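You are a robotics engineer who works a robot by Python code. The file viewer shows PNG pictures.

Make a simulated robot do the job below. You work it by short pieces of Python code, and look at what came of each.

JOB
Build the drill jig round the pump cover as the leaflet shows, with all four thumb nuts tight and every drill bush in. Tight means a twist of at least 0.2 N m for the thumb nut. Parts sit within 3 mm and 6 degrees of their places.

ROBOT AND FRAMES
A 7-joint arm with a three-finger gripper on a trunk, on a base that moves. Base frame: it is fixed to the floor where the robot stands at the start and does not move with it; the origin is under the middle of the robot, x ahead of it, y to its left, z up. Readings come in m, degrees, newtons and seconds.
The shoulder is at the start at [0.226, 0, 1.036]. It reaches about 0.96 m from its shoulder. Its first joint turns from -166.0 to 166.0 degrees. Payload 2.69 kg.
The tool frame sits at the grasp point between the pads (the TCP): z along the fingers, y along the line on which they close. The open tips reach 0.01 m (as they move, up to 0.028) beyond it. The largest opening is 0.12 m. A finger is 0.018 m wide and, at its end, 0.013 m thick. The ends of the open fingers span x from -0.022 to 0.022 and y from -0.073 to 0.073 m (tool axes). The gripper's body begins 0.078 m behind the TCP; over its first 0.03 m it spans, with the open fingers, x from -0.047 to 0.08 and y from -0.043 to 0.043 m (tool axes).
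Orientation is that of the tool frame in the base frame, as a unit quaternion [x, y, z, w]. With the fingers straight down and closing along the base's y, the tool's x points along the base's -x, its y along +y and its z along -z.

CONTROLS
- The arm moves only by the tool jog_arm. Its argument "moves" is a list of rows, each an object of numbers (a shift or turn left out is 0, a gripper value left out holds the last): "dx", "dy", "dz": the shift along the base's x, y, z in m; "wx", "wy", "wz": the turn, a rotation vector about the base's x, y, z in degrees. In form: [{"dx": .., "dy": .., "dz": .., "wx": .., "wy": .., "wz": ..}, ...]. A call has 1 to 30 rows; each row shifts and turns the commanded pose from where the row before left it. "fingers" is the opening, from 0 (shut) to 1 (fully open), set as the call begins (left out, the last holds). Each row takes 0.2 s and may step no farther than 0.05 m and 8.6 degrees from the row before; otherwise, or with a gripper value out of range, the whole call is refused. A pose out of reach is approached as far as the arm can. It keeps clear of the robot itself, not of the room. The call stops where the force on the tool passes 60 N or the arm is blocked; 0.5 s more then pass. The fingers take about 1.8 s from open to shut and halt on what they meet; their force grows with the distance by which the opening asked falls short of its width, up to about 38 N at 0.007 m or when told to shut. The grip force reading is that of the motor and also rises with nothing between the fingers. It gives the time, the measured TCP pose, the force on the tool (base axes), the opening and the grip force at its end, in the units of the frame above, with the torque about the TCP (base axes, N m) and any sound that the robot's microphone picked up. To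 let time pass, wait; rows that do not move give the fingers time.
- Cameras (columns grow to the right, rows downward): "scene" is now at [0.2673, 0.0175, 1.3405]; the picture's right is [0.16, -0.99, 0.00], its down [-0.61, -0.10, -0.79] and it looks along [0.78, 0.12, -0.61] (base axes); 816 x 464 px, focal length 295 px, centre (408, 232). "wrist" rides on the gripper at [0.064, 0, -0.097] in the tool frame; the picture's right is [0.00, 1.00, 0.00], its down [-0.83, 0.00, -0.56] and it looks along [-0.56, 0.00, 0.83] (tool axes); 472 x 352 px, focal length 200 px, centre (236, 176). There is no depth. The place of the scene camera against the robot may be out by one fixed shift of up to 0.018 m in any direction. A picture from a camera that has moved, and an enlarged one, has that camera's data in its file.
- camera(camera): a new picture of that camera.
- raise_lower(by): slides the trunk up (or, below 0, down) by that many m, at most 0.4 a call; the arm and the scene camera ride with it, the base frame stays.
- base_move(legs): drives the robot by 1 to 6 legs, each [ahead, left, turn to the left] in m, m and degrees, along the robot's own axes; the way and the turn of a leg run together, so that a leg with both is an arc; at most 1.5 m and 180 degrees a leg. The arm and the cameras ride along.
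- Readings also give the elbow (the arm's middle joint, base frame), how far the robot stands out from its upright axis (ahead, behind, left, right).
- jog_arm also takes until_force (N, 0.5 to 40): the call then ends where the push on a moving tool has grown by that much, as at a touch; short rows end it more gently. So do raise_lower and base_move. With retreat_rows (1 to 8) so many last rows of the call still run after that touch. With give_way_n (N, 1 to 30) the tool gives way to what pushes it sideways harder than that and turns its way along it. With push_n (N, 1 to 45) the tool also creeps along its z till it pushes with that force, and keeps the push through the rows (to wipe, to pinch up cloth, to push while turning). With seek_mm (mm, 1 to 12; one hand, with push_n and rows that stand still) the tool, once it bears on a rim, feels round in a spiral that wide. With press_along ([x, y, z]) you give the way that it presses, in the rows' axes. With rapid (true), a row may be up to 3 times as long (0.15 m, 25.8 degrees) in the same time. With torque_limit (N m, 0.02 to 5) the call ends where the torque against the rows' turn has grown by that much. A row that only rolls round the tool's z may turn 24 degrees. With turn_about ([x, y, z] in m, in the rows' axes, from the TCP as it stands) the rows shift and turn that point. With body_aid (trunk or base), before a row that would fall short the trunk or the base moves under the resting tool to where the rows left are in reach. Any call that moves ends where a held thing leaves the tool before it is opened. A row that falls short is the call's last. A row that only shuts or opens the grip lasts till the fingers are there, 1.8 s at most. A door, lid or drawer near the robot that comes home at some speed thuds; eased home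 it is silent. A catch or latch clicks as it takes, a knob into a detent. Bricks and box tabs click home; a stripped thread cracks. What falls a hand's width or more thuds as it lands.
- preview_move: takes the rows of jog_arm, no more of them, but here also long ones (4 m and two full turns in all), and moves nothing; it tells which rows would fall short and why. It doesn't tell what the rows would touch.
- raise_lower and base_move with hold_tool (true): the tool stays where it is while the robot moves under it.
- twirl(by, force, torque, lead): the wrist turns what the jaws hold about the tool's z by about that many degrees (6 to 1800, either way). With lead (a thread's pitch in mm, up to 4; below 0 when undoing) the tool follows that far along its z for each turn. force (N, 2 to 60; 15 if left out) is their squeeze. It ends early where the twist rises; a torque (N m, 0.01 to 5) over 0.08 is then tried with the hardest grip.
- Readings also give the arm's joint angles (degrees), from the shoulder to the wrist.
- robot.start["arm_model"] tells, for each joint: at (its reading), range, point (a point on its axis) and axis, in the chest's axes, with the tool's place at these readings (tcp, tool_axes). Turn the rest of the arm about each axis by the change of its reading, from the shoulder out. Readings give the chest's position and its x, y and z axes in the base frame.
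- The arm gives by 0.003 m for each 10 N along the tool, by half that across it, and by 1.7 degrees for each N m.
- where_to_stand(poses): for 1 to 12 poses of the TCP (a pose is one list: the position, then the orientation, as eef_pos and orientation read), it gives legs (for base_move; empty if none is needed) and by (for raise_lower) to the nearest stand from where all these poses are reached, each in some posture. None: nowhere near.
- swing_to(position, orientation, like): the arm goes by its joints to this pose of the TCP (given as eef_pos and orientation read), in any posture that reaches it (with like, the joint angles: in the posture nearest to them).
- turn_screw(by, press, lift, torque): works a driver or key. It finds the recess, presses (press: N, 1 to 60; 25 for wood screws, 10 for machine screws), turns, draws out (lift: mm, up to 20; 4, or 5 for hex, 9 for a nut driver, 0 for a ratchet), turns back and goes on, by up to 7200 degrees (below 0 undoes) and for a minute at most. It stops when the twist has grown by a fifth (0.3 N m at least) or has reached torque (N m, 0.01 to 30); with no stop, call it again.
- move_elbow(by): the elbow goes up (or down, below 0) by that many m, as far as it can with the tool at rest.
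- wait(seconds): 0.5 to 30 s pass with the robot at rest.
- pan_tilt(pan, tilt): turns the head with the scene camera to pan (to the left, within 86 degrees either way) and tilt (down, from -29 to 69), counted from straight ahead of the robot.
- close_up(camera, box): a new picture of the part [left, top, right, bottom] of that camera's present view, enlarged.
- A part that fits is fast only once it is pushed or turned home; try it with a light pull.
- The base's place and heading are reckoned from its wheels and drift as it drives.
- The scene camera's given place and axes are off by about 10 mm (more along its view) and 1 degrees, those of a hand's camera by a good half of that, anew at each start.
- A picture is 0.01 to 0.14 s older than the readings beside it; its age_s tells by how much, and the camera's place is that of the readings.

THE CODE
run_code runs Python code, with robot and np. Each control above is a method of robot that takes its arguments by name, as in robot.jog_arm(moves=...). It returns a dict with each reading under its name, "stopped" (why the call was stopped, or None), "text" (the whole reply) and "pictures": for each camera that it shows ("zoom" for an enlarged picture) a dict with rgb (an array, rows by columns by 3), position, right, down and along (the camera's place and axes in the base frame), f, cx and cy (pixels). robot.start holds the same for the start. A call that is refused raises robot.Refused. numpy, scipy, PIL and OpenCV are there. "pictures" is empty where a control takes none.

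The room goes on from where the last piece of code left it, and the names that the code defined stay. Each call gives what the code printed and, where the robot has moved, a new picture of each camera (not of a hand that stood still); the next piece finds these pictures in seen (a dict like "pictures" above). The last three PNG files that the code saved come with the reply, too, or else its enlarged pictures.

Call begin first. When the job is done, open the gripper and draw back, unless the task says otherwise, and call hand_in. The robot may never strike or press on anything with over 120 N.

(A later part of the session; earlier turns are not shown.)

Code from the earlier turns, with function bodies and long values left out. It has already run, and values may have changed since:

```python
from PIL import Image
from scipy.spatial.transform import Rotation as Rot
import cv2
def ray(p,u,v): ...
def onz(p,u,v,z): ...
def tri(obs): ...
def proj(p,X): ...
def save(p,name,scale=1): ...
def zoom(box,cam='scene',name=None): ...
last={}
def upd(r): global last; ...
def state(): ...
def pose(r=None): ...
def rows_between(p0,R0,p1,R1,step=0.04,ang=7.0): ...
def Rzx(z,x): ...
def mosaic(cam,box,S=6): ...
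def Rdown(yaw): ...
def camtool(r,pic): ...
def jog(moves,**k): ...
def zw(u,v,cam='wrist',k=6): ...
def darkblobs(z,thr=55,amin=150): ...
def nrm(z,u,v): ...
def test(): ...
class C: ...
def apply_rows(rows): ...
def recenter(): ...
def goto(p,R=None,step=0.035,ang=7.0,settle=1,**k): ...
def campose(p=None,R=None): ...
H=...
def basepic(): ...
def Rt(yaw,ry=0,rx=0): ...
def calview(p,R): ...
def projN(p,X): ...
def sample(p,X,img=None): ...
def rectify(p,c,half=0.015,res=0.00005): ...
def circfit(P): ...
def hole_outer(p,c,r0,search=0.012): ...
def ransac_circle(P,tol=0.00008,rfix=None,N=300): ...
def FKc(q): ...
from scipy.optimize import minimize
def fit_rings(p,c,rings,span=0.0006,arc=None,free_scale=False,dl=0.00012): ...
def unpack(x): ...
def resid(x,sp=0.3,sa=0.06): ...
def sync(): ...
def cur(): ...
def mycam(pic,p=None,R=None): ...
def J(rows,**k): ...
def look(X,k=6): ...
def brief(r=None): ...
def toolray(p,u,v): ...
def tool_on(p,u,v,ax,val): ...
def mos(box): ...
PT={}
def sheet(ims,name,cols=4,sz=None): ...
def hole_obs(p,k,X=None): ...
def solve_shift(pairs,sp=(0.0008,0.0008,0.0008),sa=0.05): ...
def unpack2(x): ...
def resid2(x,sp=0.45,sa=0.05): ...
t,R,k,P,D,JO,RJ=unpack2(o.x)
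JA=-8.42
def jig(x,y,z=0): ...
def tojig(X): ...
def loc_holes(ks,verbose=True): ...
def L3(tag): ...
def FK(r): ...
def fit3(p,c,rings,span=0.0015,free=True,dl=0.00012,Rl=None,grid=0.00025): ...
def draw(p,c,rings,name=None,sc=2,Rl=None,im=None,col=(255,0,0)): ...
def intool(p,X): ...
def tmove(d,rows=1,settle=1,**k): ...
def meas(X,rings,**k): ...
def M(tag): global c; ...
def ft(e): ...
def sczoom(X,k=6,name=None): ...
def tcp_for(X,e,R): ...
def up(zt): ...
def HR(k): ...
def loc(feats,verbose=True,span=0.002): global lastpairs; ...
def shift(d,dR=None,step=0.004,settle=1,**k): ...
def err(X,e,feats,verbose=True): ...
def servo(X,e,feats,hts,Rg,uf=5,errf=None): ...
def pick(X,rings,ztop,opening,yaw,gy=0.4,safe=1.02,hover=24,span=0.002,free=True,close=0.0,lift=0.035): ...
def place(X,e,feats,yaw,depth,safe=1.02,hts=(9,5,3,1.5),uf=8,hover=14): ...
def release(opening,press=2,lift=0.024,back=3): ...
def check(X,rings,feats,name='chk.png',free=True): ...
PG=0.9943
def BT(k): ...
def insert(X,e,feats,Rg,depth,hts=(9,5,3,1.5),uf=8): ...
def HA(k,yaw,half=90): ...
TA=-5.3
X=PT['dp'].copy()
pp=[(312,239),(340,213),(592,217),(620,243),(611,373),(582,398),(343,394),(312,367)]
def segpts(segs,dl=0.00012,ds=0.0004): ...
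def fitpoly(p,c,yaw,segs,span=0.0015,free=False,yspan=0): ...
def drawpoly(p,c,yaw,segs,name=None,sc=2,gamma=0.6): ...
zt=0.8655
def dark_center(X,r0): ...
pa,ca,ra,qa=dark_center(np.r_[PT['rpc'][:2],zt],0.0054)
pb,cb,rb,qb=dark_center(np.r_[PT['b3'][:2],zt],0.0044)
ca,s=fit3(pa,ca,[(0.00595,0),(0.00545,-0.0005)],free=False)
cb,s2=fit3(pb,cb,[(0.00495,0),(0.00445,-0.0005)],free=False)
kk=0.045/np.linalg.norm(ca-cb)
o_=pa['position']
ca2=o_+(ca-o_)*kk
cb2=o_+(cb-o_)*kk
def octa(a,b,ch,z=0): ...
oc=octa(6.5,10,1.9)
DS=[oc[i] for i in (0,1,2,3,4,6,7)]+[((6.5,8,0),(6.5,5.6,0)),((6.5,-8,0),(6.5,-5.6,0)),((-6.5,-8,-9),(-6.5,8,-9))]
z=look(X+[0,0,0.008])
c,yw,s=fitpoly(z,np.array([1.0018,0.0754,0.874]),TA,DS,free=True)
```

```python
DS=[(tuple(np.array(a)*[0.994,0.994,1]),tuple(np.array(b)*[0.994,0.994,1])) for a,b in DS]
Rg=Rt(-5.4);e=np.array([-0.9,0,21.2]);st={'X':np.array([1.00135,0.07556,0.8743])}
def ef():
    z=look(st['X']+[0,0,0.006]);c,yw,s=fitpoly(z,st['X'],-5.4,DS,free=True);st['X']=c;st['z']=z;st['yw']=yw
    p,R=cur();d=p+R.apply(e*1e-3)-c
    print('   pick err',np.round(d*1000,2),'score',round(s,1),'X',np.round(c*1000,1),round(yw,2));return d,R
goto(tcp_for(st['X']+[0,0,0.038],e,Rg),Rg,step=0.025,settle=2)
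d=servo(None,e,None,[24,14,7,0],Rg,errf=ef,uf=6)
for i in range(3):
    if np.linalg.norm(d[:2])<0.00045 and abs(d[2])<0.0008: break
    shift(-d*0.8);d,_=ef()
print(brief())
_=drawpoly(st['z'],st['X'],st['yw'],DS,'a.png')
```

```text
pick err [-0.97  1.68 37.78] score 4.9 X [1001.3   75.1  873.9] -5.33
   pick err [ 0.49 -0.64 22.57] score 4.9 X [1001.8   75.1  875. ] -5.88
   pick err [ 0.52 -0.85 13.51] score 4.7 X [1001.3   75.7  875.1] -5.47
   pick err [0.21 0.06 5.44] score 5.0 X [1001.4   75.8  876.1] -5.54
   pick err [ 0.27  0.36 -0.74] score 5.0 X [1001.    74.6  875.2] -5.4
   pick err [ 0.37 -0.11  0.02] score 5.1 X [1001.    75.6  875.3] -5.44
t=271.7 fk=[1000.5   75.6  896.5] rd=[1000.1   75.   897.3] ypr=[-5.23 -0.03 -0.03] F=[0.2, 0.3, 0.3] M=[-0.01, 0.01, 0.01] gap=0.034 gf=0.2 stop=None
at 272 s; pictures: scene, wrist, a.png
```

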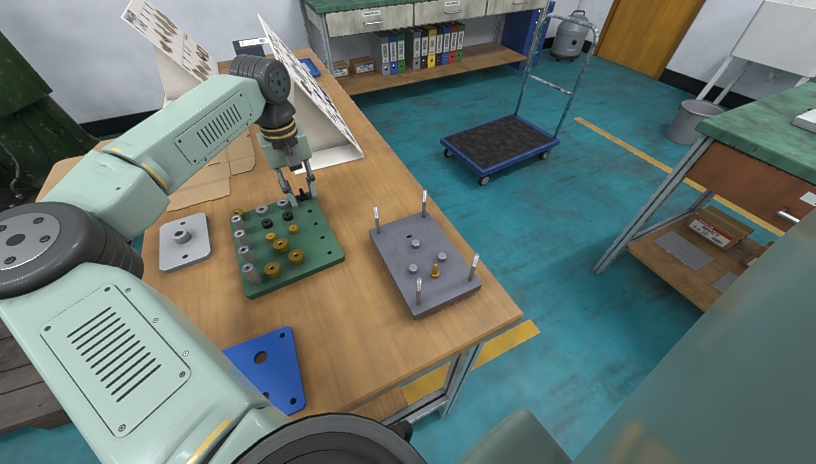

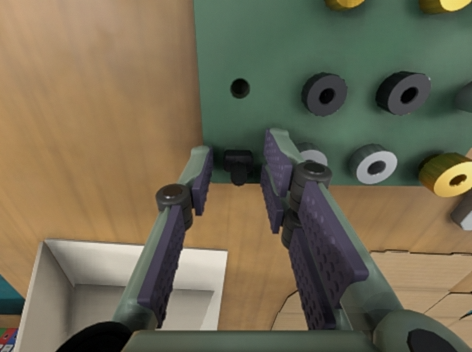

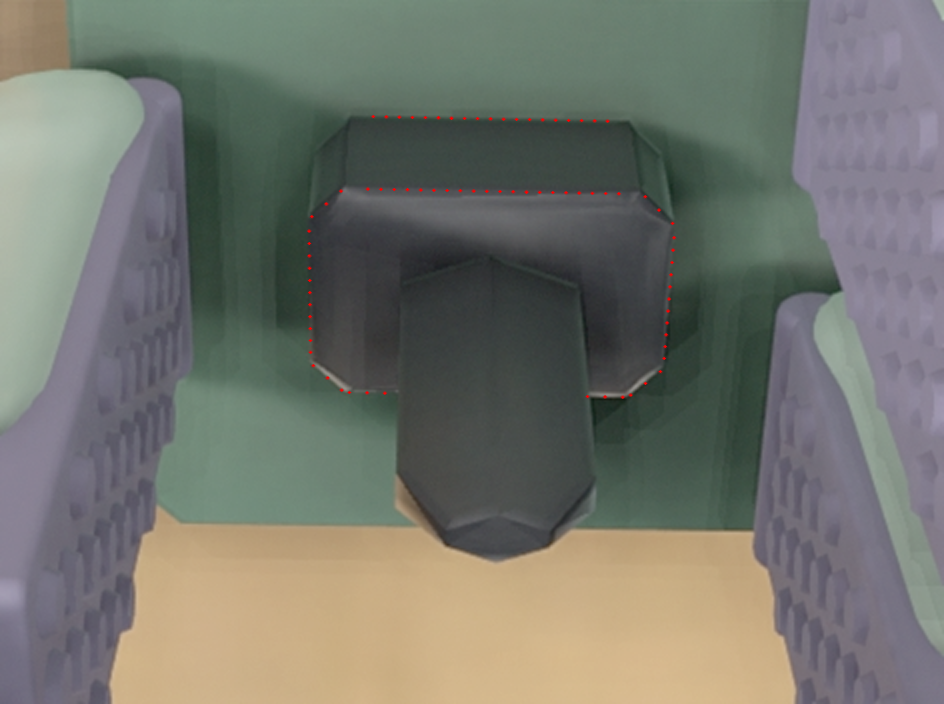

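```python
J([{}],fingers=0.0);state();print('closed',brief())
r=J([{'dz':0.002}]*7,until_force=12);print(brief())
if not r['stopped']:
    J([{'dz':0.009}]*3+[{}]);print(brief())
    DH=[DS[1],DS[0],DS[2],DS[9],DS[7],DS[8],DS[4],DS[5]]
    z=look(ft([-0.9,0,18]));ty=(cur()[1]*Rdown(0).inv()).as_euler('ZYX',degrees=True)[0]
    c,yw,s=fitpoly(z,ft([-0.6,0,21.2]),ty,DH,free=False,yspan=4);print(intool(z,c),yw-ty,s)
    c2,yw2,s=fitpoly(z,c,yw,DH,free=True,span=0.00025);print(intool(z,c2),yw2-ty,s)
    _=drawpoly(z,c,yw,DS,'a.png');_=sczoom(ft([0,0,30]),name='b.png')
```

```text
closed t=273.2 fk=[1000.5   75.6  896.5] rd=[1000.1   75.   897.4] ypr=[-5.23 -0.03 -0.03] F=[0.07, -0.22, -0.01] M=[0.02, 0.0, 0.01] gap=0.02 gf=37.8 stop=None
t=275.0 fk=[1000.4   74.9  910.6] rd=[1001.5   75.2  912. ] ypr=[-5.27 -0.12 -0.11] F=[0.1, 0.1, 0.8] M=[0.0, -0.04, 0.0] gap=0.02 gf=37.4 stop=None
t=276.1 fk=[1000.2   76.   938.2] rd=[1001.5   74.9  939.8] ypr=[-5.31 -0.   -0.01] F=[1.0, -0.4, -0.5] M=[0.03, 0.01, -0.03] gap=0.02 gf=37.4 stop=None
[-0.3598  0.1057 21.2   ] -0.1437563969946245 5.387607574462891
[-0.7995  0.0126 22.0593] 0.07577427767356859 5.595940113067627
at 276 s; pictures: scene, wrist, a.png, b.png
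```

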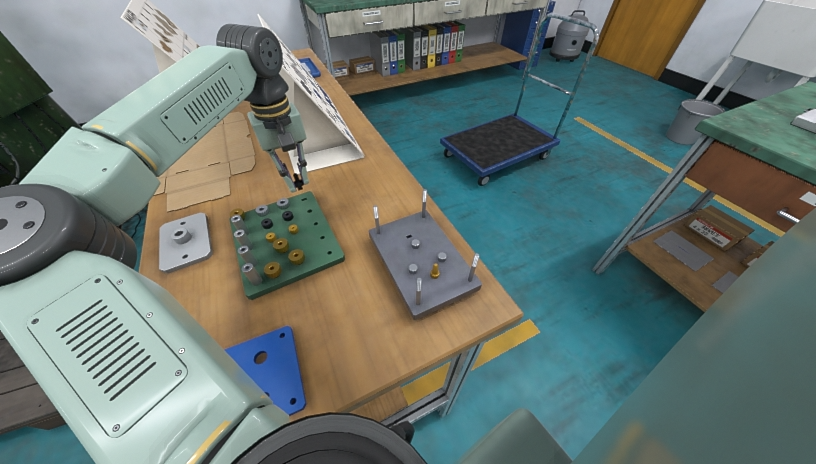

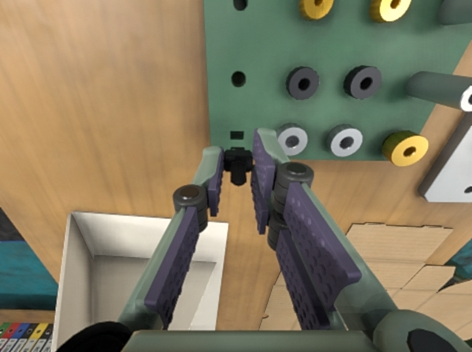

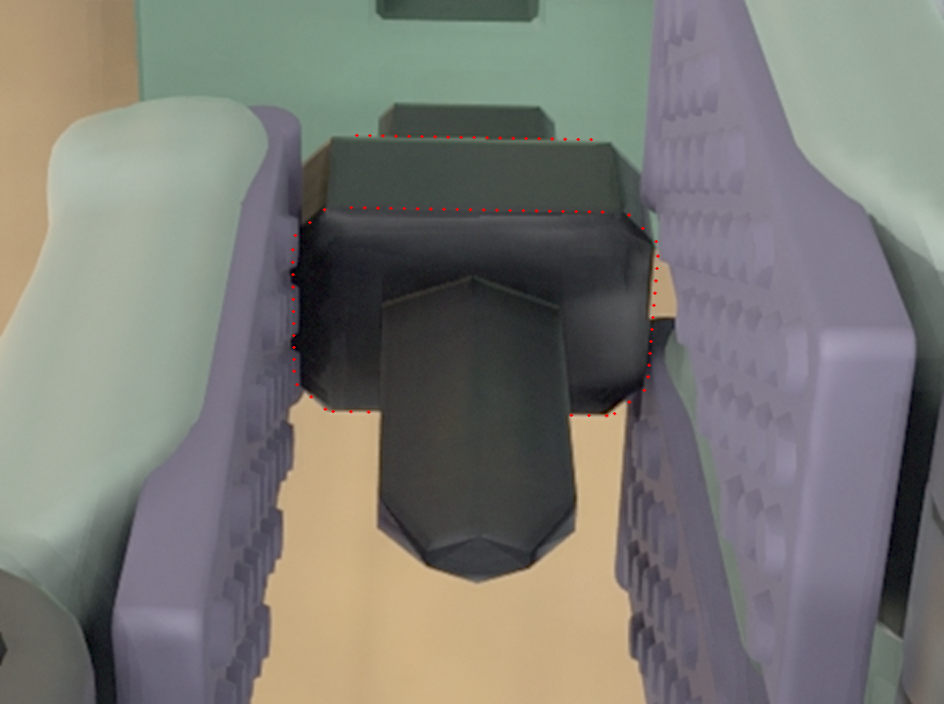

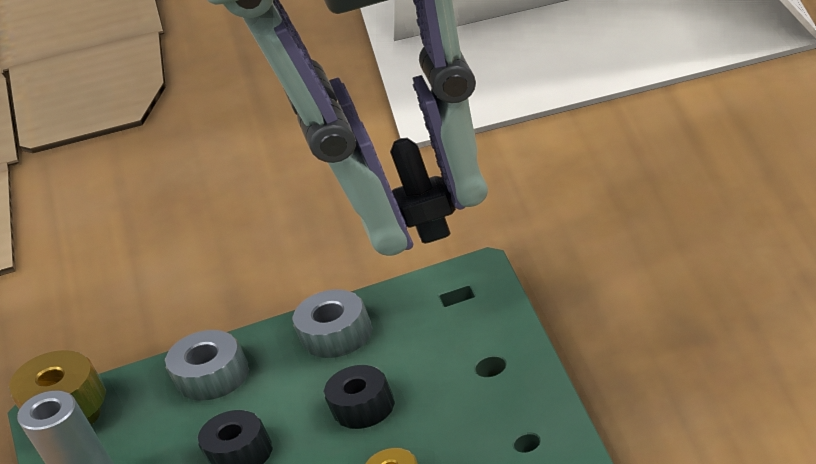

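```python
E=np.array([-0.75,0.05,21.9])
for L_ in (10,11,12,13,14):
    print(L_,projN(z,ft(E+[3.5,-4.7,9+L_]))*2,projN(z,ft(E+[3.5,4.7,9+L_]))*2)
Rg=Rt(JA);Eb=E+[0,0,21]
up(1.02)
goto(np.r_[tcp_for(H['D'],Eb,Rg)[:2],1.02],Rg,settle=0)
goto(tcp_for(H['D']+[0,0,0.018],Eb,Rg),Rg,step=0.025,settle=2);print(brief())
F=[BT('B3'),BT('B1'),BT('B2')]
d,_=err(H['D'],Eb,F)
d,_=err(H['D'],Eb,F[:1])
p,R=loc(F);z=mycam(look(H['D']),p,R);_=drawpoly(z,H['D'],JA,octa(4.2,6.2,0.3)+octa(3.7,5.7,0.3,-0.5),'a.png')
```

```text
10 [391.8285 110.6883] [544.6796 113.1323]
11 [392.0043 103.8418] [543.99 106.28]
12 [392.1782  97.0725] [543.3081  99.5048]
13 [392.3501  90.3791] [542.6338  92.8054]
14 [392.52    83.7602] [541.9671  86.1807]
t=280.5 fk=[759.6 -54.8 942.5] rd=[760.9 -55.3 942.5] ypr=[-8.27  0.19 -0.17] F=[0.11, -0.31, -0.51] M=[0.0, 0.0, 0.06] gap=0.02 gf=37.5 stop=None
   loc [-0.09 -0.11  0.04] [-0.   -0.   -0.05] rms 0.14 [np.float64(6.6), np.float64(7.3), np.float64(8.8)]
   part-target (mm) [ 2.29  0.13 19.42] ypr [-8.32  0.18 -0.17]
   loc [-0.05 -0.1  -0.01] [-0.  0.  0.] rms 0.0 [np.float64(6.4)]
   part-target (mm) [ 2.32  0.14 19.36] ypr [-8.27  0.19 -0.17]
   loc [-0.09 -0.11  0.04] [-0.   -0.   -0.05] rms 0.13 [np.float64(6.6), np.float64(7.5), np.float64(9.1)]
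at 281 s; pictures: scene, wrist, a.png
```

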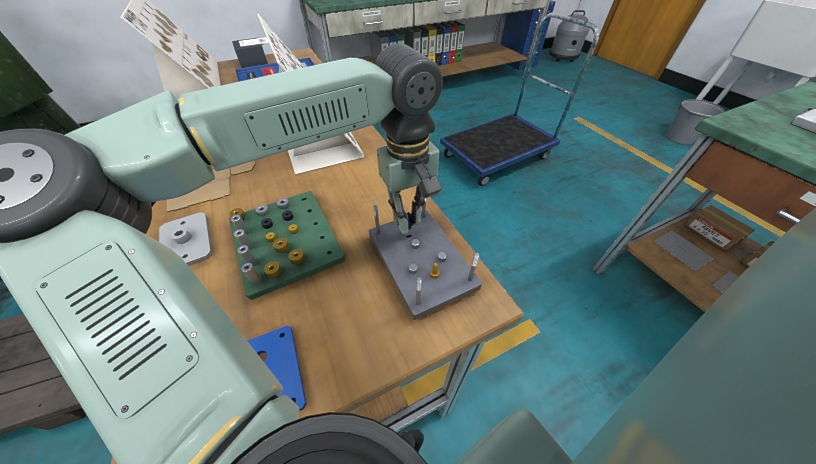

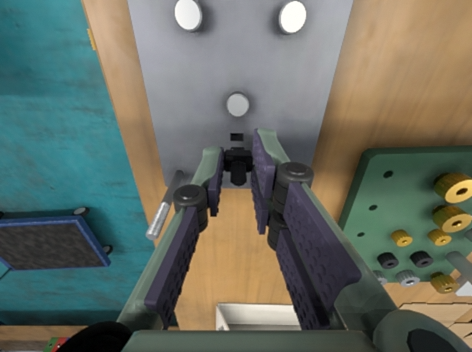

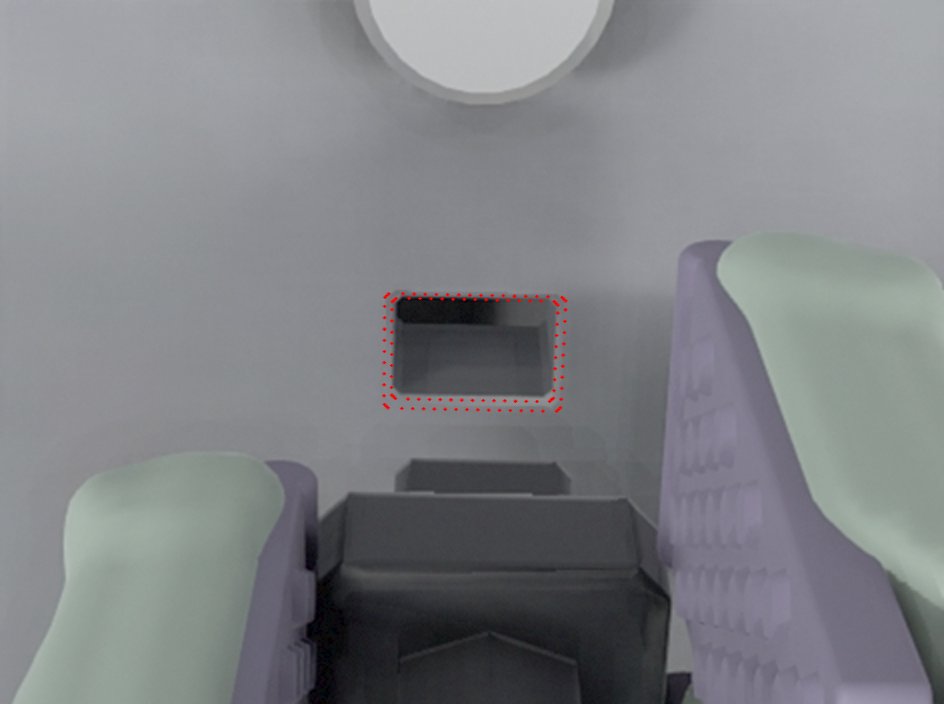

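```python
d=insert(jig(51.75,-0.1),Eb,F[:1],Rg,12,hts=(11,7,4.5,2.5))
```

```text
loc [-0.05 -0.1  -0.01] [-0.  0.  0.] rms 0.0 [np.float64(6.1)]
   part-target (mm) [ 2.58  0.2  19.36] ypr [-8.27  0.19 -0.17]
   loc [0.31 0.03 0.08] [ 0. -0. -0.] rms 0.01 [np.float64(6.3)]
   part-target (mm) [ 0.17 -0.85  9.96] ypr [-8.42  0.2  -0.1 ]
   loc [-0.05 -0.07 -0.01] [-0.  0.  0.] rms 0.0 [np.float64(6.5)]
   part-target (mm) [-0.84  0.07  6.56] ypr [-8.87 -0.01  0.29]
   loc [-0.1  -0.11 -0.03] [-0.  0.  0.] rms 0.0 [np.float64(6.6)]
   part-target (mm) [-0.65 -0.45  3.61] ypr [-8.49 -0.07 -0.08]
   loc [0.03 0.23 0.  ] [ 0. -0. -0.] rms 0.0 [np.float64(6.5)]
   part-target (mm) [ 0.82 -0.08  2.88] ypr [-8.57 -0.14 -0.07]
   loc [-0.08  0.24 -0.03] [ 0.  0. -0.] rms 0.0 [np.float64(6.6)]
   part-target (mm) [ 0.71 -0.07  2.85] ypr [-8.57 -0.14 -0.07]
t=288.3 fk=[757.1 -55.3 911.7] rd=[757.  -55.  912.2] ypr=[-8.5  -0.16 -0.14] F=[0.4, -0.4, 1.0] M=[-0.02, 0.0, -0.04] gap=0.02 gf=38.0 stop=stopped in row 18: the force on the tool changed by as much as was asked; the commanded pose now lies on the row's line, as far along as the tool got
t=288.8 fk=[757.1 -55.3 911.8] rd=[757.  -55.  912.2] ypr=[-8.5  -0.16 -0.14] F=[0.11, -0.53, 0.22] M=[0.0, 0.01, -0.02] gap=0.02 gf=38.3 stop=None
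   loc [-0.24  0.36 -0.09] [ 0.  0. -0.] rms 0.01 [np.float64(6.9)]
   part-target (mm) [  0.12   0.2  -11.47] ypr [-8.5  -0.16 -0.14]
at 289 s; pictures: scene, wrist, 690_zoom.png, 692_zoom.png, 695_zoom.png
```

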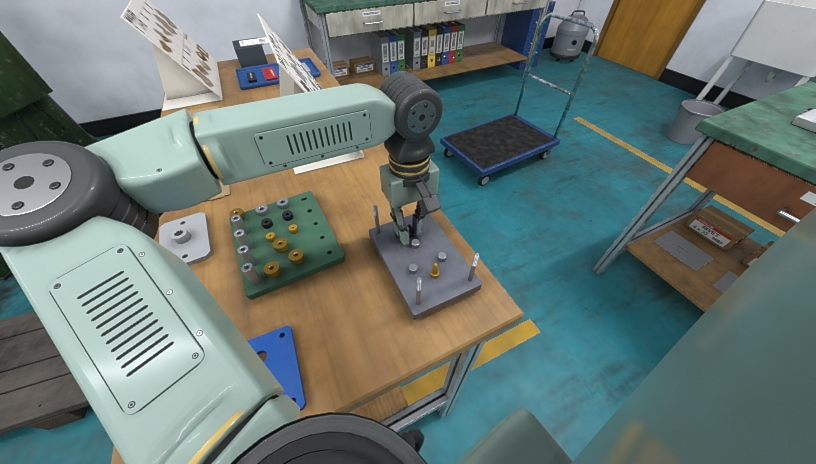

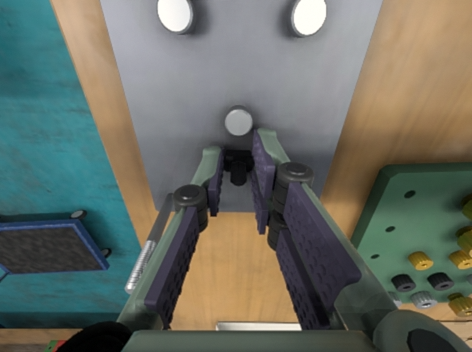

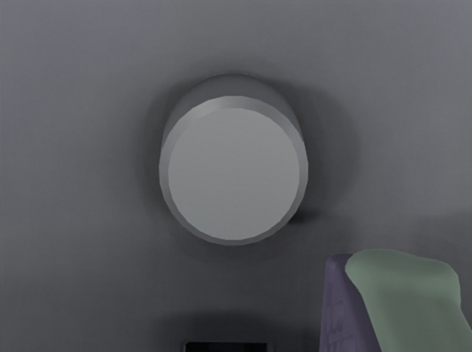

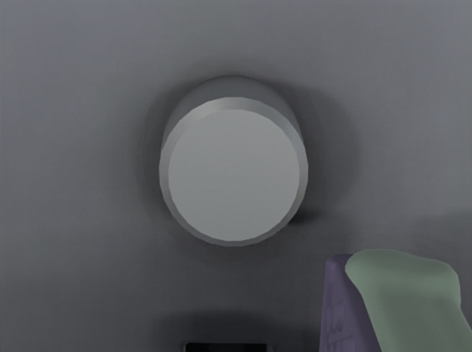

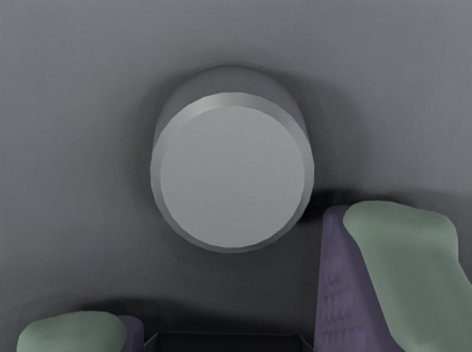

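```python
release(32,press=4,back=3,lift=0.045)
up(1.02)
J([{}],fingers=1.0)
goto(jig(0,-110,125),Rt(JA+90),settle=2);print(brief())
F=[BT('B3'),BT('B1'),BT('B2')]
p,R=loc(F)
V=mycam(mosaic('wrist',[170,130,300,215]),p,R);Image.fromarray(V['rgb'][::-1,::-1]).resize((1560,1020)).save('a.png')
_=sczoom(jig(0,0,10),name='b.png')
```

```text
press t=290.1 fk=[757.5 -55.  911.3] rd=[756.9 -55.  912.2] ypr=[-8.47 -0.22 -0.05] F=[-0.11, 0.84, 9.44] M=[0.04, 0.02, 0.01] gap=0.02 gf=38.2 stop=None
open t=291.2 fk=[756.7 -54.9 910.6] rd=[756.9 -54.9 909.8] ypr=[-8.47 -0.13 -0.07] F=[0.24, 0.38, 0.87] M=[-0.02, -0.03, 0.0] gap=0.0325 gf=0.1 stop=None
t=293.4 fk=[757.2 -54.5 955.8] rd=[758.5 -53.5 954.7] ypr=[-8.54 -0.2  -0.05] F=[0.7, 0.7, 0.0] M=[0.01, -0.01, 0.02] gap=0.0325 gf=0.0 stop=None
t=299.1 fk=[ 688.4 -156.4 1005.1] rd=[ 689.9 -156.  1005.3] ypr=[81.83  0.25  0.24] F=[-0.03, -0.92, 0.2] M=[-0.01, 0.02, 0.0] gap=0.1196 gf=0.1 stop=None
   loc [ 0.02  0.46 -0.32] [-0.01 -0.    0.  ] rms 0.15 [np.float64(5.5), np.float64(7.2), np.float64(6.6)]
at 299 s; pictures: scene, wrist, a.png, b.png
```

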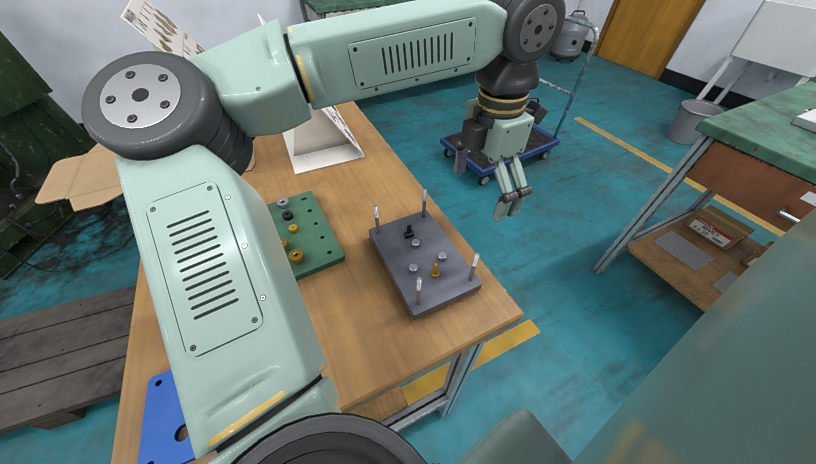

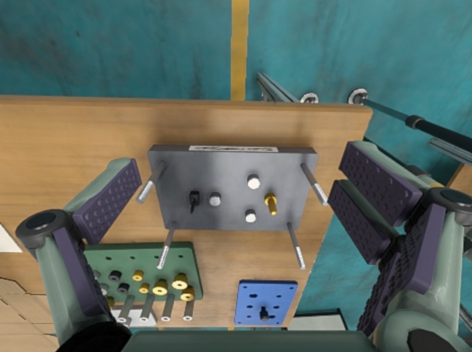

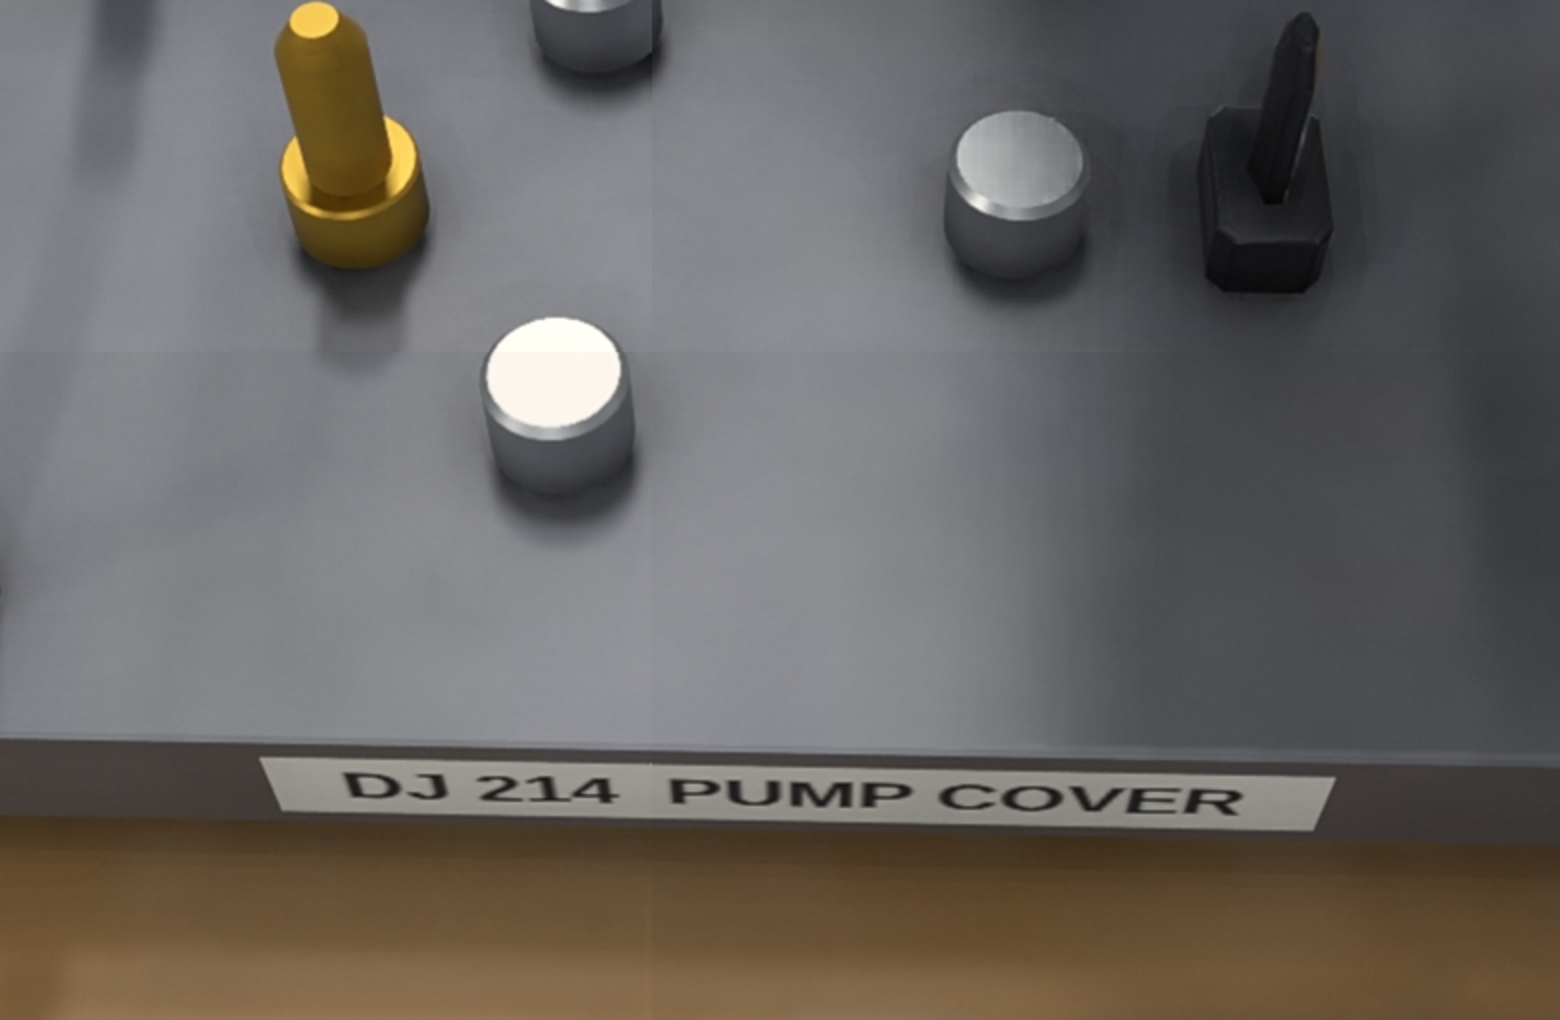

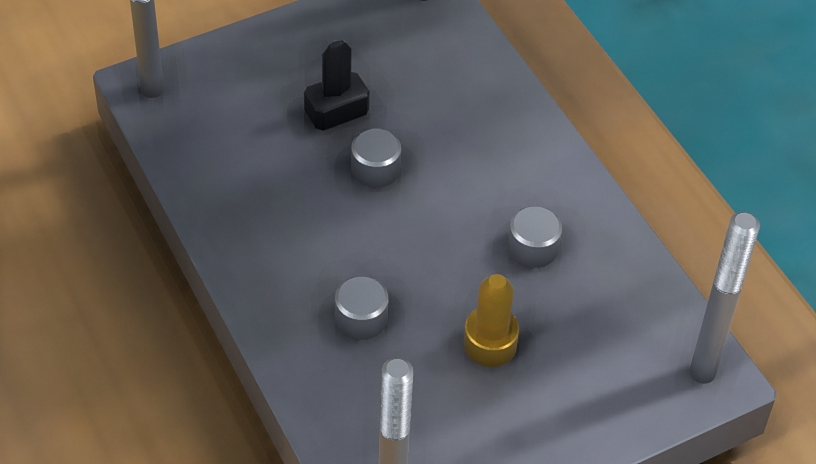

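```python
def vp(u,v): return (780-u/2,510-v/2)
print('round collar foot',tojig(onz(V,*vp(358,267),JO[2])),'diamond foot',tojig(onz(V,*vp(1265,292),JO[2])),'B3 foot',tojig(onz(V,*vp(1012,277),JO[2])),'B1 foot',tojig(onz(V,*vp(561,492),JO[2])))
print('round tip',[np.round(tojig(onz(V,*vp(314,20),JO[2]+h)),1) for h in(0.032,0.033,0.034)])
up(1.04)
goto([0.80,0.1,1.04],Rt(0),settle=0)
r=goto([0.99,0.33,1.02],Rt(0),settle=2);print(brief(),r['joint angles'])
robot.pan_tilt(pan=10,tilt=45)
K1=mos([160,50,310,210]);Image.fromarray(K1['rgb']).save('a.png')
```

```text
round collar foot [-51.614   -7.3864   0.    ] diamond foot [52.0279 -9.2866  0.    ] B3 foot [23.4196 -7.6159  0.    ] B1 foot [-26.0394 -37.4809   0.    ]
round tip [array([-52.2,   0.8,  32. ]), array([-51.9,  -0.1,  33. ]), array([-51.6,  -1.1,  34. ])]
t=304.7 fk=[ 990.7  330.  1022. ] rd=[ 992.2  330.5 1021.5] ypr=[-0.01 -0.03  0.11] F=[0.69, 1.11, -0.11] M=[0.0, 0.0, -0.02] gap=0.1196 gf=0.1 stop=None [-51.1, 106.3, 76.1, 76.4, 76.9, 106.9, 151.3]
at 306 s; pictures: scene, wrist, a.png
```

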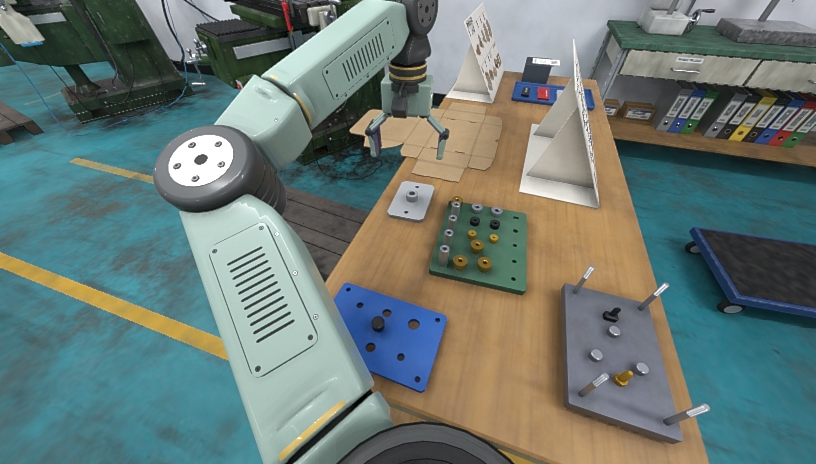

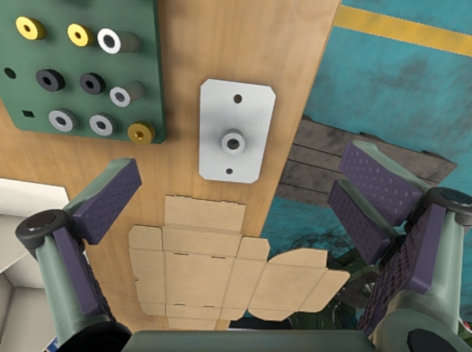

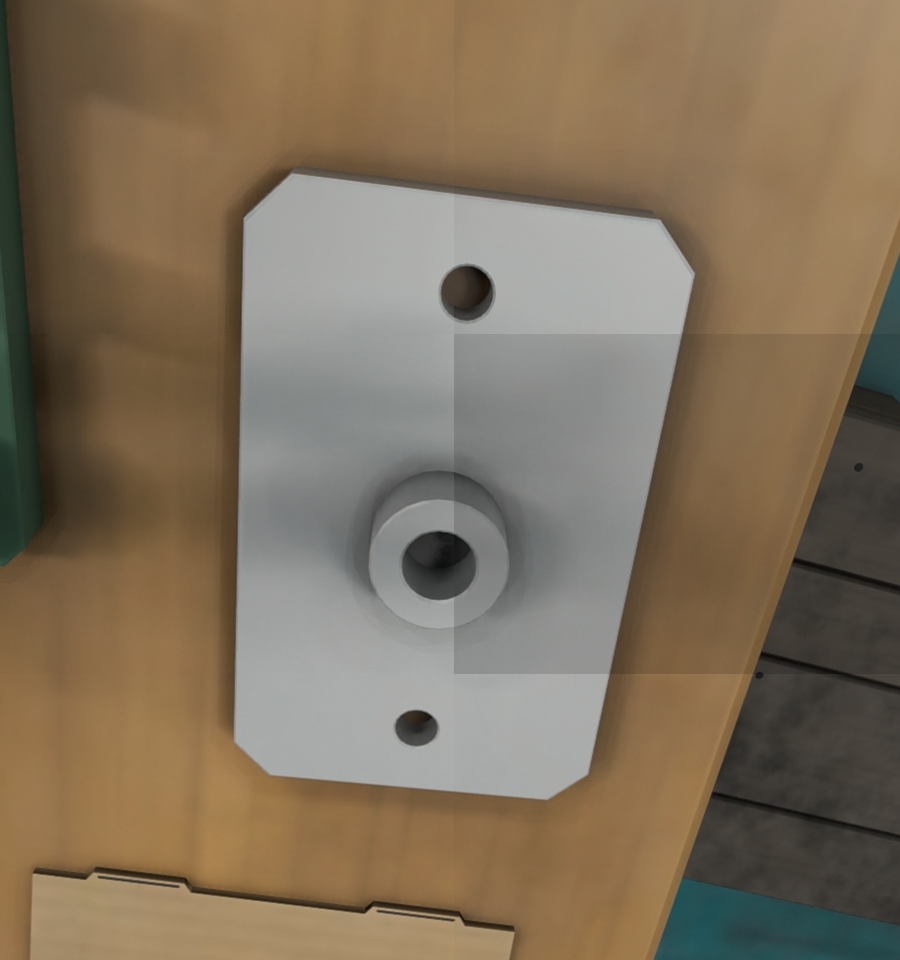

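```python
zc=0.854
h1=onz(K1,467.5,293.5,zc);h2=onz(K1,417,728.5,zc);kk=0.104/np.linalg.norm(h1-h2);o_=K1['position']
h1=o_+(h1-o_)*kk;h2=o_+(h2-o_)*kk;print(h1,h2);zc=h1[2];cc=(h1+h2)/2;CA=np.degrees(np.arctan2(*(h2-h1)[[1,0]]));print(cc,CA)
def tocov(X): return Rot.from_euler('z',-CA,degrees=True).apply(X-cc)*1000
print([np.round(tocov(onz(K1,u,v,zc))[:2],1).tolist() for u,v in [(293,174),(245,218),(235,741),(271,774),(548,799),(589,773),(694,273),(660,220)]])
for h in (10,12,14,16,18,20):
    a=onz(K1,439.5,566,zc+h*1e-3);print(h,np.round(tocov(a),1),np.linalg.norm(onz(K1,369,563,zc+h*1e-3)-onz(K1,509,567,zc+h*1e-3)),np.linalg.norm(onz(K1,402,565,zc+h*1e-3)-onz(K1,477,567,zc+h*1e-3)))
print('boss foot',tocov(onz(K1,441,471,zc)))
for X in (h1,h2):
    p=look(X);print(hole_outer(p,X,0.0052,search=0.003))
```

```text
[0.979  0.3321 0.8618] [1.0825 0.3222 0.8618]
[1.0308 0.3271 0.8618] -5.441798856861425
[[-69.9, -36.0], [-61.0, -44.9], [60.7, -44.9], [69.6, -35.6], [69.6, 35.8], [60.5, 45.0], [-61.1, 44.7], [-70.0, 35.9]]
10 [ 3.5  0.4 10. ] 0.03083668066752293 0.016527086611401388
12 [ 2.6  0.3 12. ] 0.030584357597753666 0.016391852690698504
14 [ 1.7  0.2 14. ] 0.030332034527984462 0.016256618769995675
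16 [ 0.8  0.1 16. ] 0.030079711458215252 0.01612138484929285
18 [-0.1 -0.  18. ] 0.029827388388446046 0.015986150928590025
20 [-1.  -0.1 20. ] 0.02957506531867684 0.015850917007887197
boss foot [-14.5295  -1.2832   0.    ]
(array([0.9792, 0.332 , 0.8618]), np.float64(0.005781096975364982), np.float64(0.49166666666666664))
(array([1.0825, 0.3221, 0.8618]), np.float64(0.005280318849813436), np.float64(0.9333333333333333))
at 306 s; pictures: 727_zoom.png, 728_zoom.png
```

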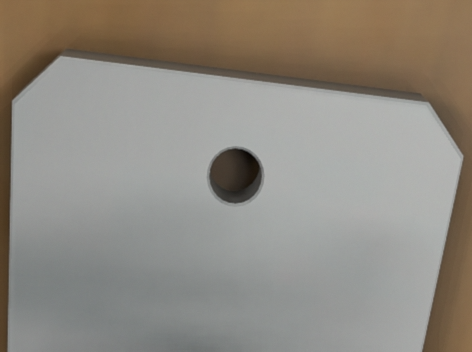

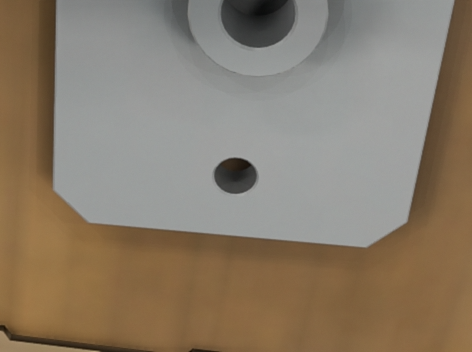

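```python
CHR=[(0.00575*PG,0),(0.00525*PG,-0.0005)]
def cover_pose(c0,yaw0,span=0.002):
    """fit both holes; range from their spacing"""
    Q=[]
    for sx in(-1,1):
        X=c0+Rot.from_euler('z',yaw0,degrees=True).apply([sx*0.052,0,0]);p=look(X);c,s=fit3(p,X,CHR,span=span,free=False);Q.append((p,c,s))
    o_=Q[0][0]['position'];kk=0.104/np.linalg.norm(Q[0][1]-Q[1][1]);a,b=[o_+(q[1]-o_)*kk for q in Q]
    global lastQ;lastQ=Q
    return (a+b)/2,np.degrees(np.arctan2(*(b-a)[[1,0]])),(round(Q[0][2],1),round(Q[1][2],1))
Rg=Rt(CA);e=np.array([-0.9,0.15,30.5]);st={'X':cc.copy(),'yw':CA}
def ef():
    c,yw,s=cover_pose(st['X'],st['yw']);st['X']=c;st['yw']=yw
    p,R=cur();d=p+R.apply(e*1e-3)-c
    print('   pick err',np.round(d*1000,2),'score',s,'X',np.round(c*1000,1),round(yw,2));return d,R
goto(np.r_[tcp_for(cc,e,Rg)[:2],1.0],Rg,fingers=46/120,settle=0)
goto(tcp_for(cc+[0,0,0.03],e,Rg),Rg,step=0.025,settle=2)
d=servo(None,e,None,[20,10,0],Rg,errf=ef,uf=6)
if np.linalg.norm(d[:2])>0.0007: shift(-d*0.7);d,_=ef()
print(brief(),last['joint angles'])
```

```text
pick err [ 0.93 -0.48 30.07] score (np.float64(2.9), np.float64(1.3)) X [1031.3  327.   860.3] -7.95
   pick err [-0.28 -1.27 23.4 ] score (np.float64(3.0), np.float64(1.3)) X [1032.1  327.7  858.9] -8.32
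   pick err [-1.16  0.95 12.03] score (np.float64(3.1), np.float64(1.3)) X [1032.1  326.8  857.1] -9.09
   pick err [-0.19  1.09  3.06] score (np.float64(3.0), np.float64(1.3)) X [1032.3  326.7  856.3] -9.19
   pick err [-0.02  1.19  2.01] score (np.float64(3.0), np.float64(1.3)) X [1032.1  326.6  857.4] -9.4
t=312.5 fk=[1031.3  327.7  889.9] rd=[1032.1  328.8  889.8] ypr=[-5.36  0.07  0.04] F=[-0.4, 2.1, 8.7] M=[-0.01, 0.08, -0.01] gap=0.0463 gf=1.1 stop=None [-47.8, 96.3, 84.5, 75.0, 85.3, 97.0, 158.1]
at 313 s; pictures: scene, wrist, 741_zoom.png, 743_zoom.png, 744_zoom.png
```

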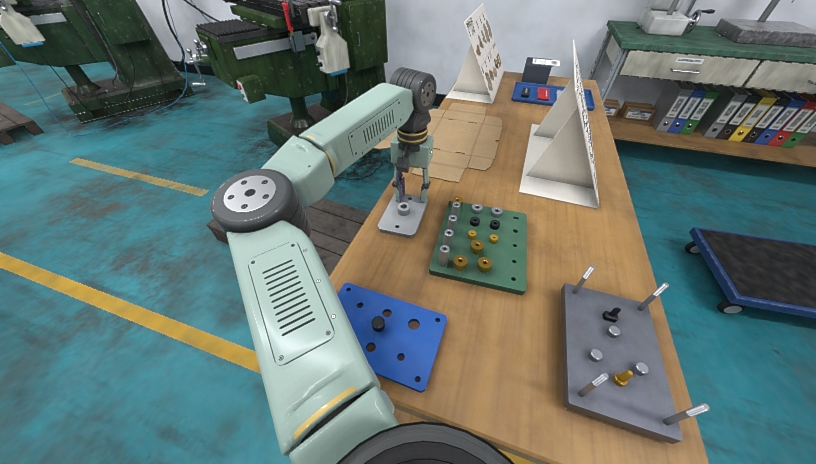

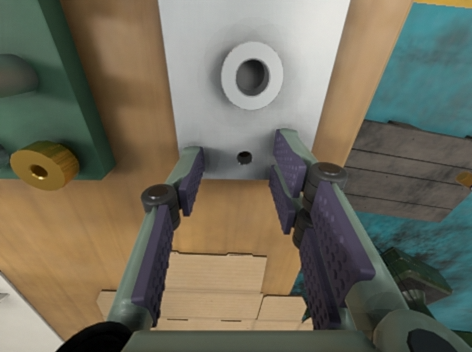

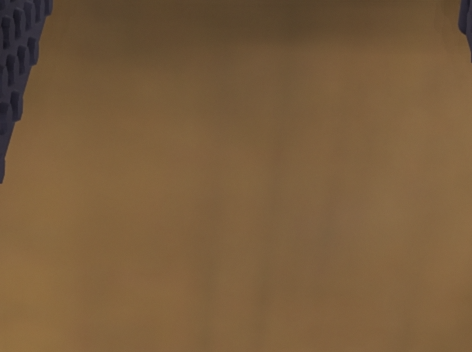

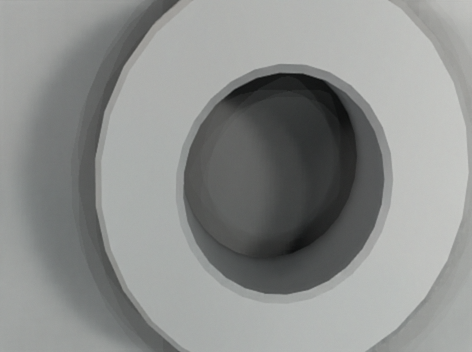

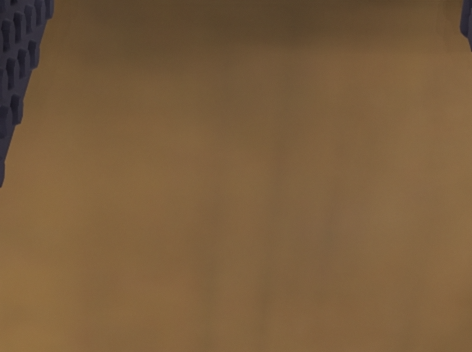

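```python
J([{'dz':0.005}]*2+[{'dz':0.03}]*4+[{}],fingers=46/120);print(brief())
r=goto([0.94,0.335,1.02],Rt(0),settle=2,fingers=1.0);print(brief())
K1=mos([160,50,310,210]);Image.fromarray(K1['rgb']).save('a.png')
```

```text
t=314.4 fk=[1030.4  327.7 1016.4] rd=[1031.9  328.  1015.8] ypr=[-5.34  0.18 -0.07] F=[0.2, -0.5, -0.3] M=[-0.01, -0.02, 0.0] gap=0.046 gf=0.0 stop=None
t=315.6 fk=[ 940.2  334.6 1020.1] rd=[ 940.4  334.6 1019.5] ypr=[ 0.08 -0.41  0.48] F=[-1.0, -0.13, 0.39] M=[0.0, -0.03, -0.03] gap=0.1197 gf=0.1 stop=None
at 316 s; pictures: scene, wrist, a.png
```

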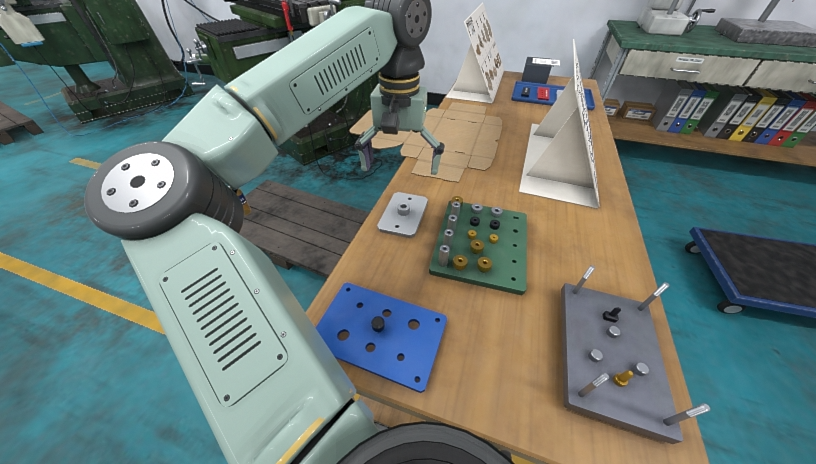

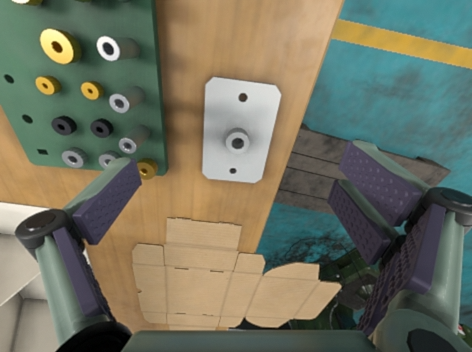

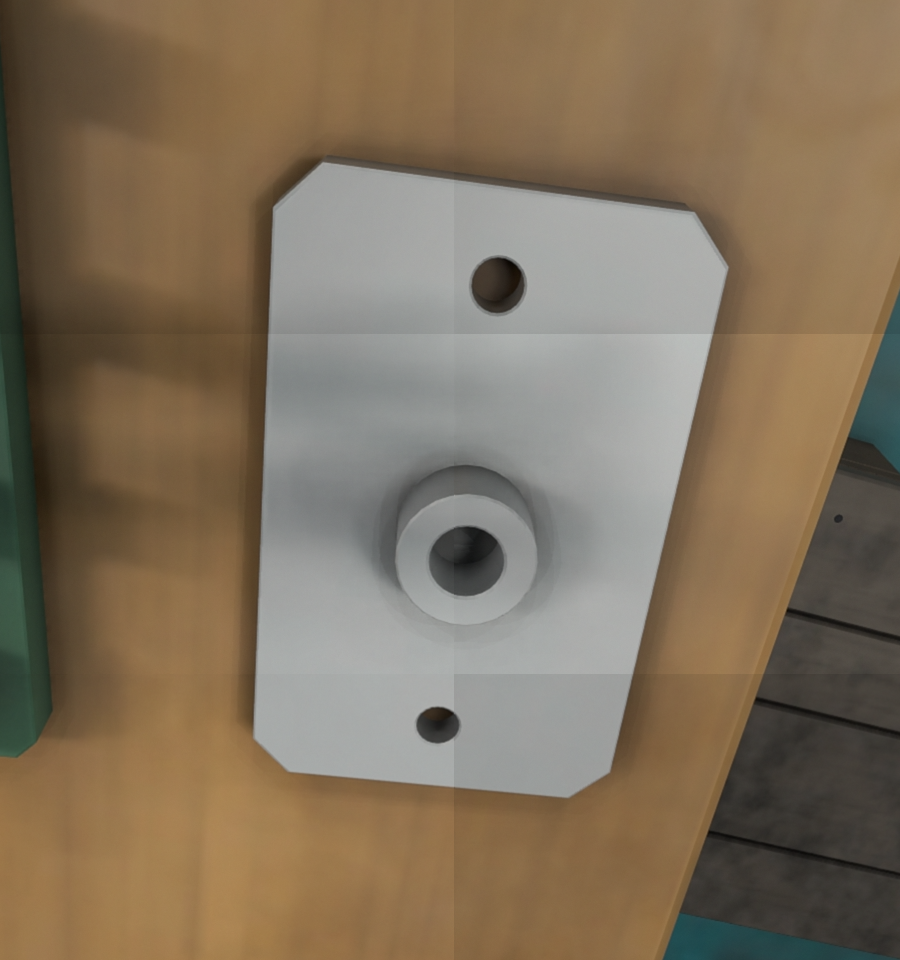

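```python
class Lost(Exception): pass
h1=onz(K1,498.5,286,zc);h2=onz(K1,438,725,zc);kk=0.104/np.linalg.norm(h1-h2);o_=K1['position']
h1=o_+(h1-o_)*kk;h2=o_+(h2-o_)*kk;cc=(h1+h2)/2;CA=np.degrees(np.arctan2(*(h2-h1)[[1,0]]));print(cc,CA)
cc,CA,s=cover_pose(cc,CA);print(cc,CA,s)
Rg=Rt(CA);st={'X':cc.copy(),'yw':CA}
def ef():
    c,yw,s=cover_pose(st['X'],st['yw'])
    if min(s)<4: raise Lost(f'cover fit poor {s}')
    st['X']=c;st['yw']=yw
    p,R=cur();d=p+R.apply(e*1e-3)-c
    print('   pick err',np.round(d*1000,2),'score',s,'X',np.round(c*1000,1),round(yw,2));return d,R
goto(np.r_[tcp_for(cc,e,Rg)[:2],0.97],Rg,fingers=46/120,settle=2);ef()
goto(tcp_for(cc+[0,0,0.03],e,Rg),Rg,step=0.025,settle=2)
d=servo(None,e,None,[20,10,0],Rg,errf=ef,uf=6)
if np.linalg.norm(d[:2])>0.0007: shift(-d*0.7);d,_=ef()
print(brief(),last['joint angles'])
```

```text
[0.9793 0.3385 0.8621] -5.850494901778782
[0.9792 0.3385 0.8628] -5.797013633792597 (np.float64(7.3), np.float64(6.4))
   pick err [ 0.26  2.41 75.78] score (np.float64(7.3), np.float64(6.7)) X [979.3 338.3 863.4] -5.87
   pick err [-0.   -1.02 30.17] score (np.float64(8.5), np.float64(6.7)) X [979.2 337.6 862.1] -5.89
   pick err [ 0.3  -2.04 20.14] score (np.float64(7.4), np.float64(6.8)) X [979.5 337.3 862.8] -5.94
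   pick err [0.06 0.08 9.7 ] score (np.float64(8.2), np.float64(7.1)) X [979.5 337.7 862.5] -5.9
   pick err [ 1.12  0.49 -0.14] score (np.float64(8.0), np.float64(6.8)) X [979.3 337.5 862.6] -5.93
   pick err [0.16 0.26 0.76] score (np.float64(7.9), np.float64(6.8)) X [979.5 338.3 863. ] -5.84
t=321.5 fk=[978.6 338.4 894.2] rd=[979.7 338.  892.2] ypr=[-5.74 -0.19  0.09] F=[0.5, 0.1, 0.4] M=[-0.02, -0.01, 0.0] gap=0.0464 gf=0.0 stop=None [-56.7, 96.3, 82.8, 88.5, 84.0, 97.2, 153.7]
at 322 s; pictures: scene, wrist, 772_zoom.png, 774_zoom.png, 775_zoom.png
```

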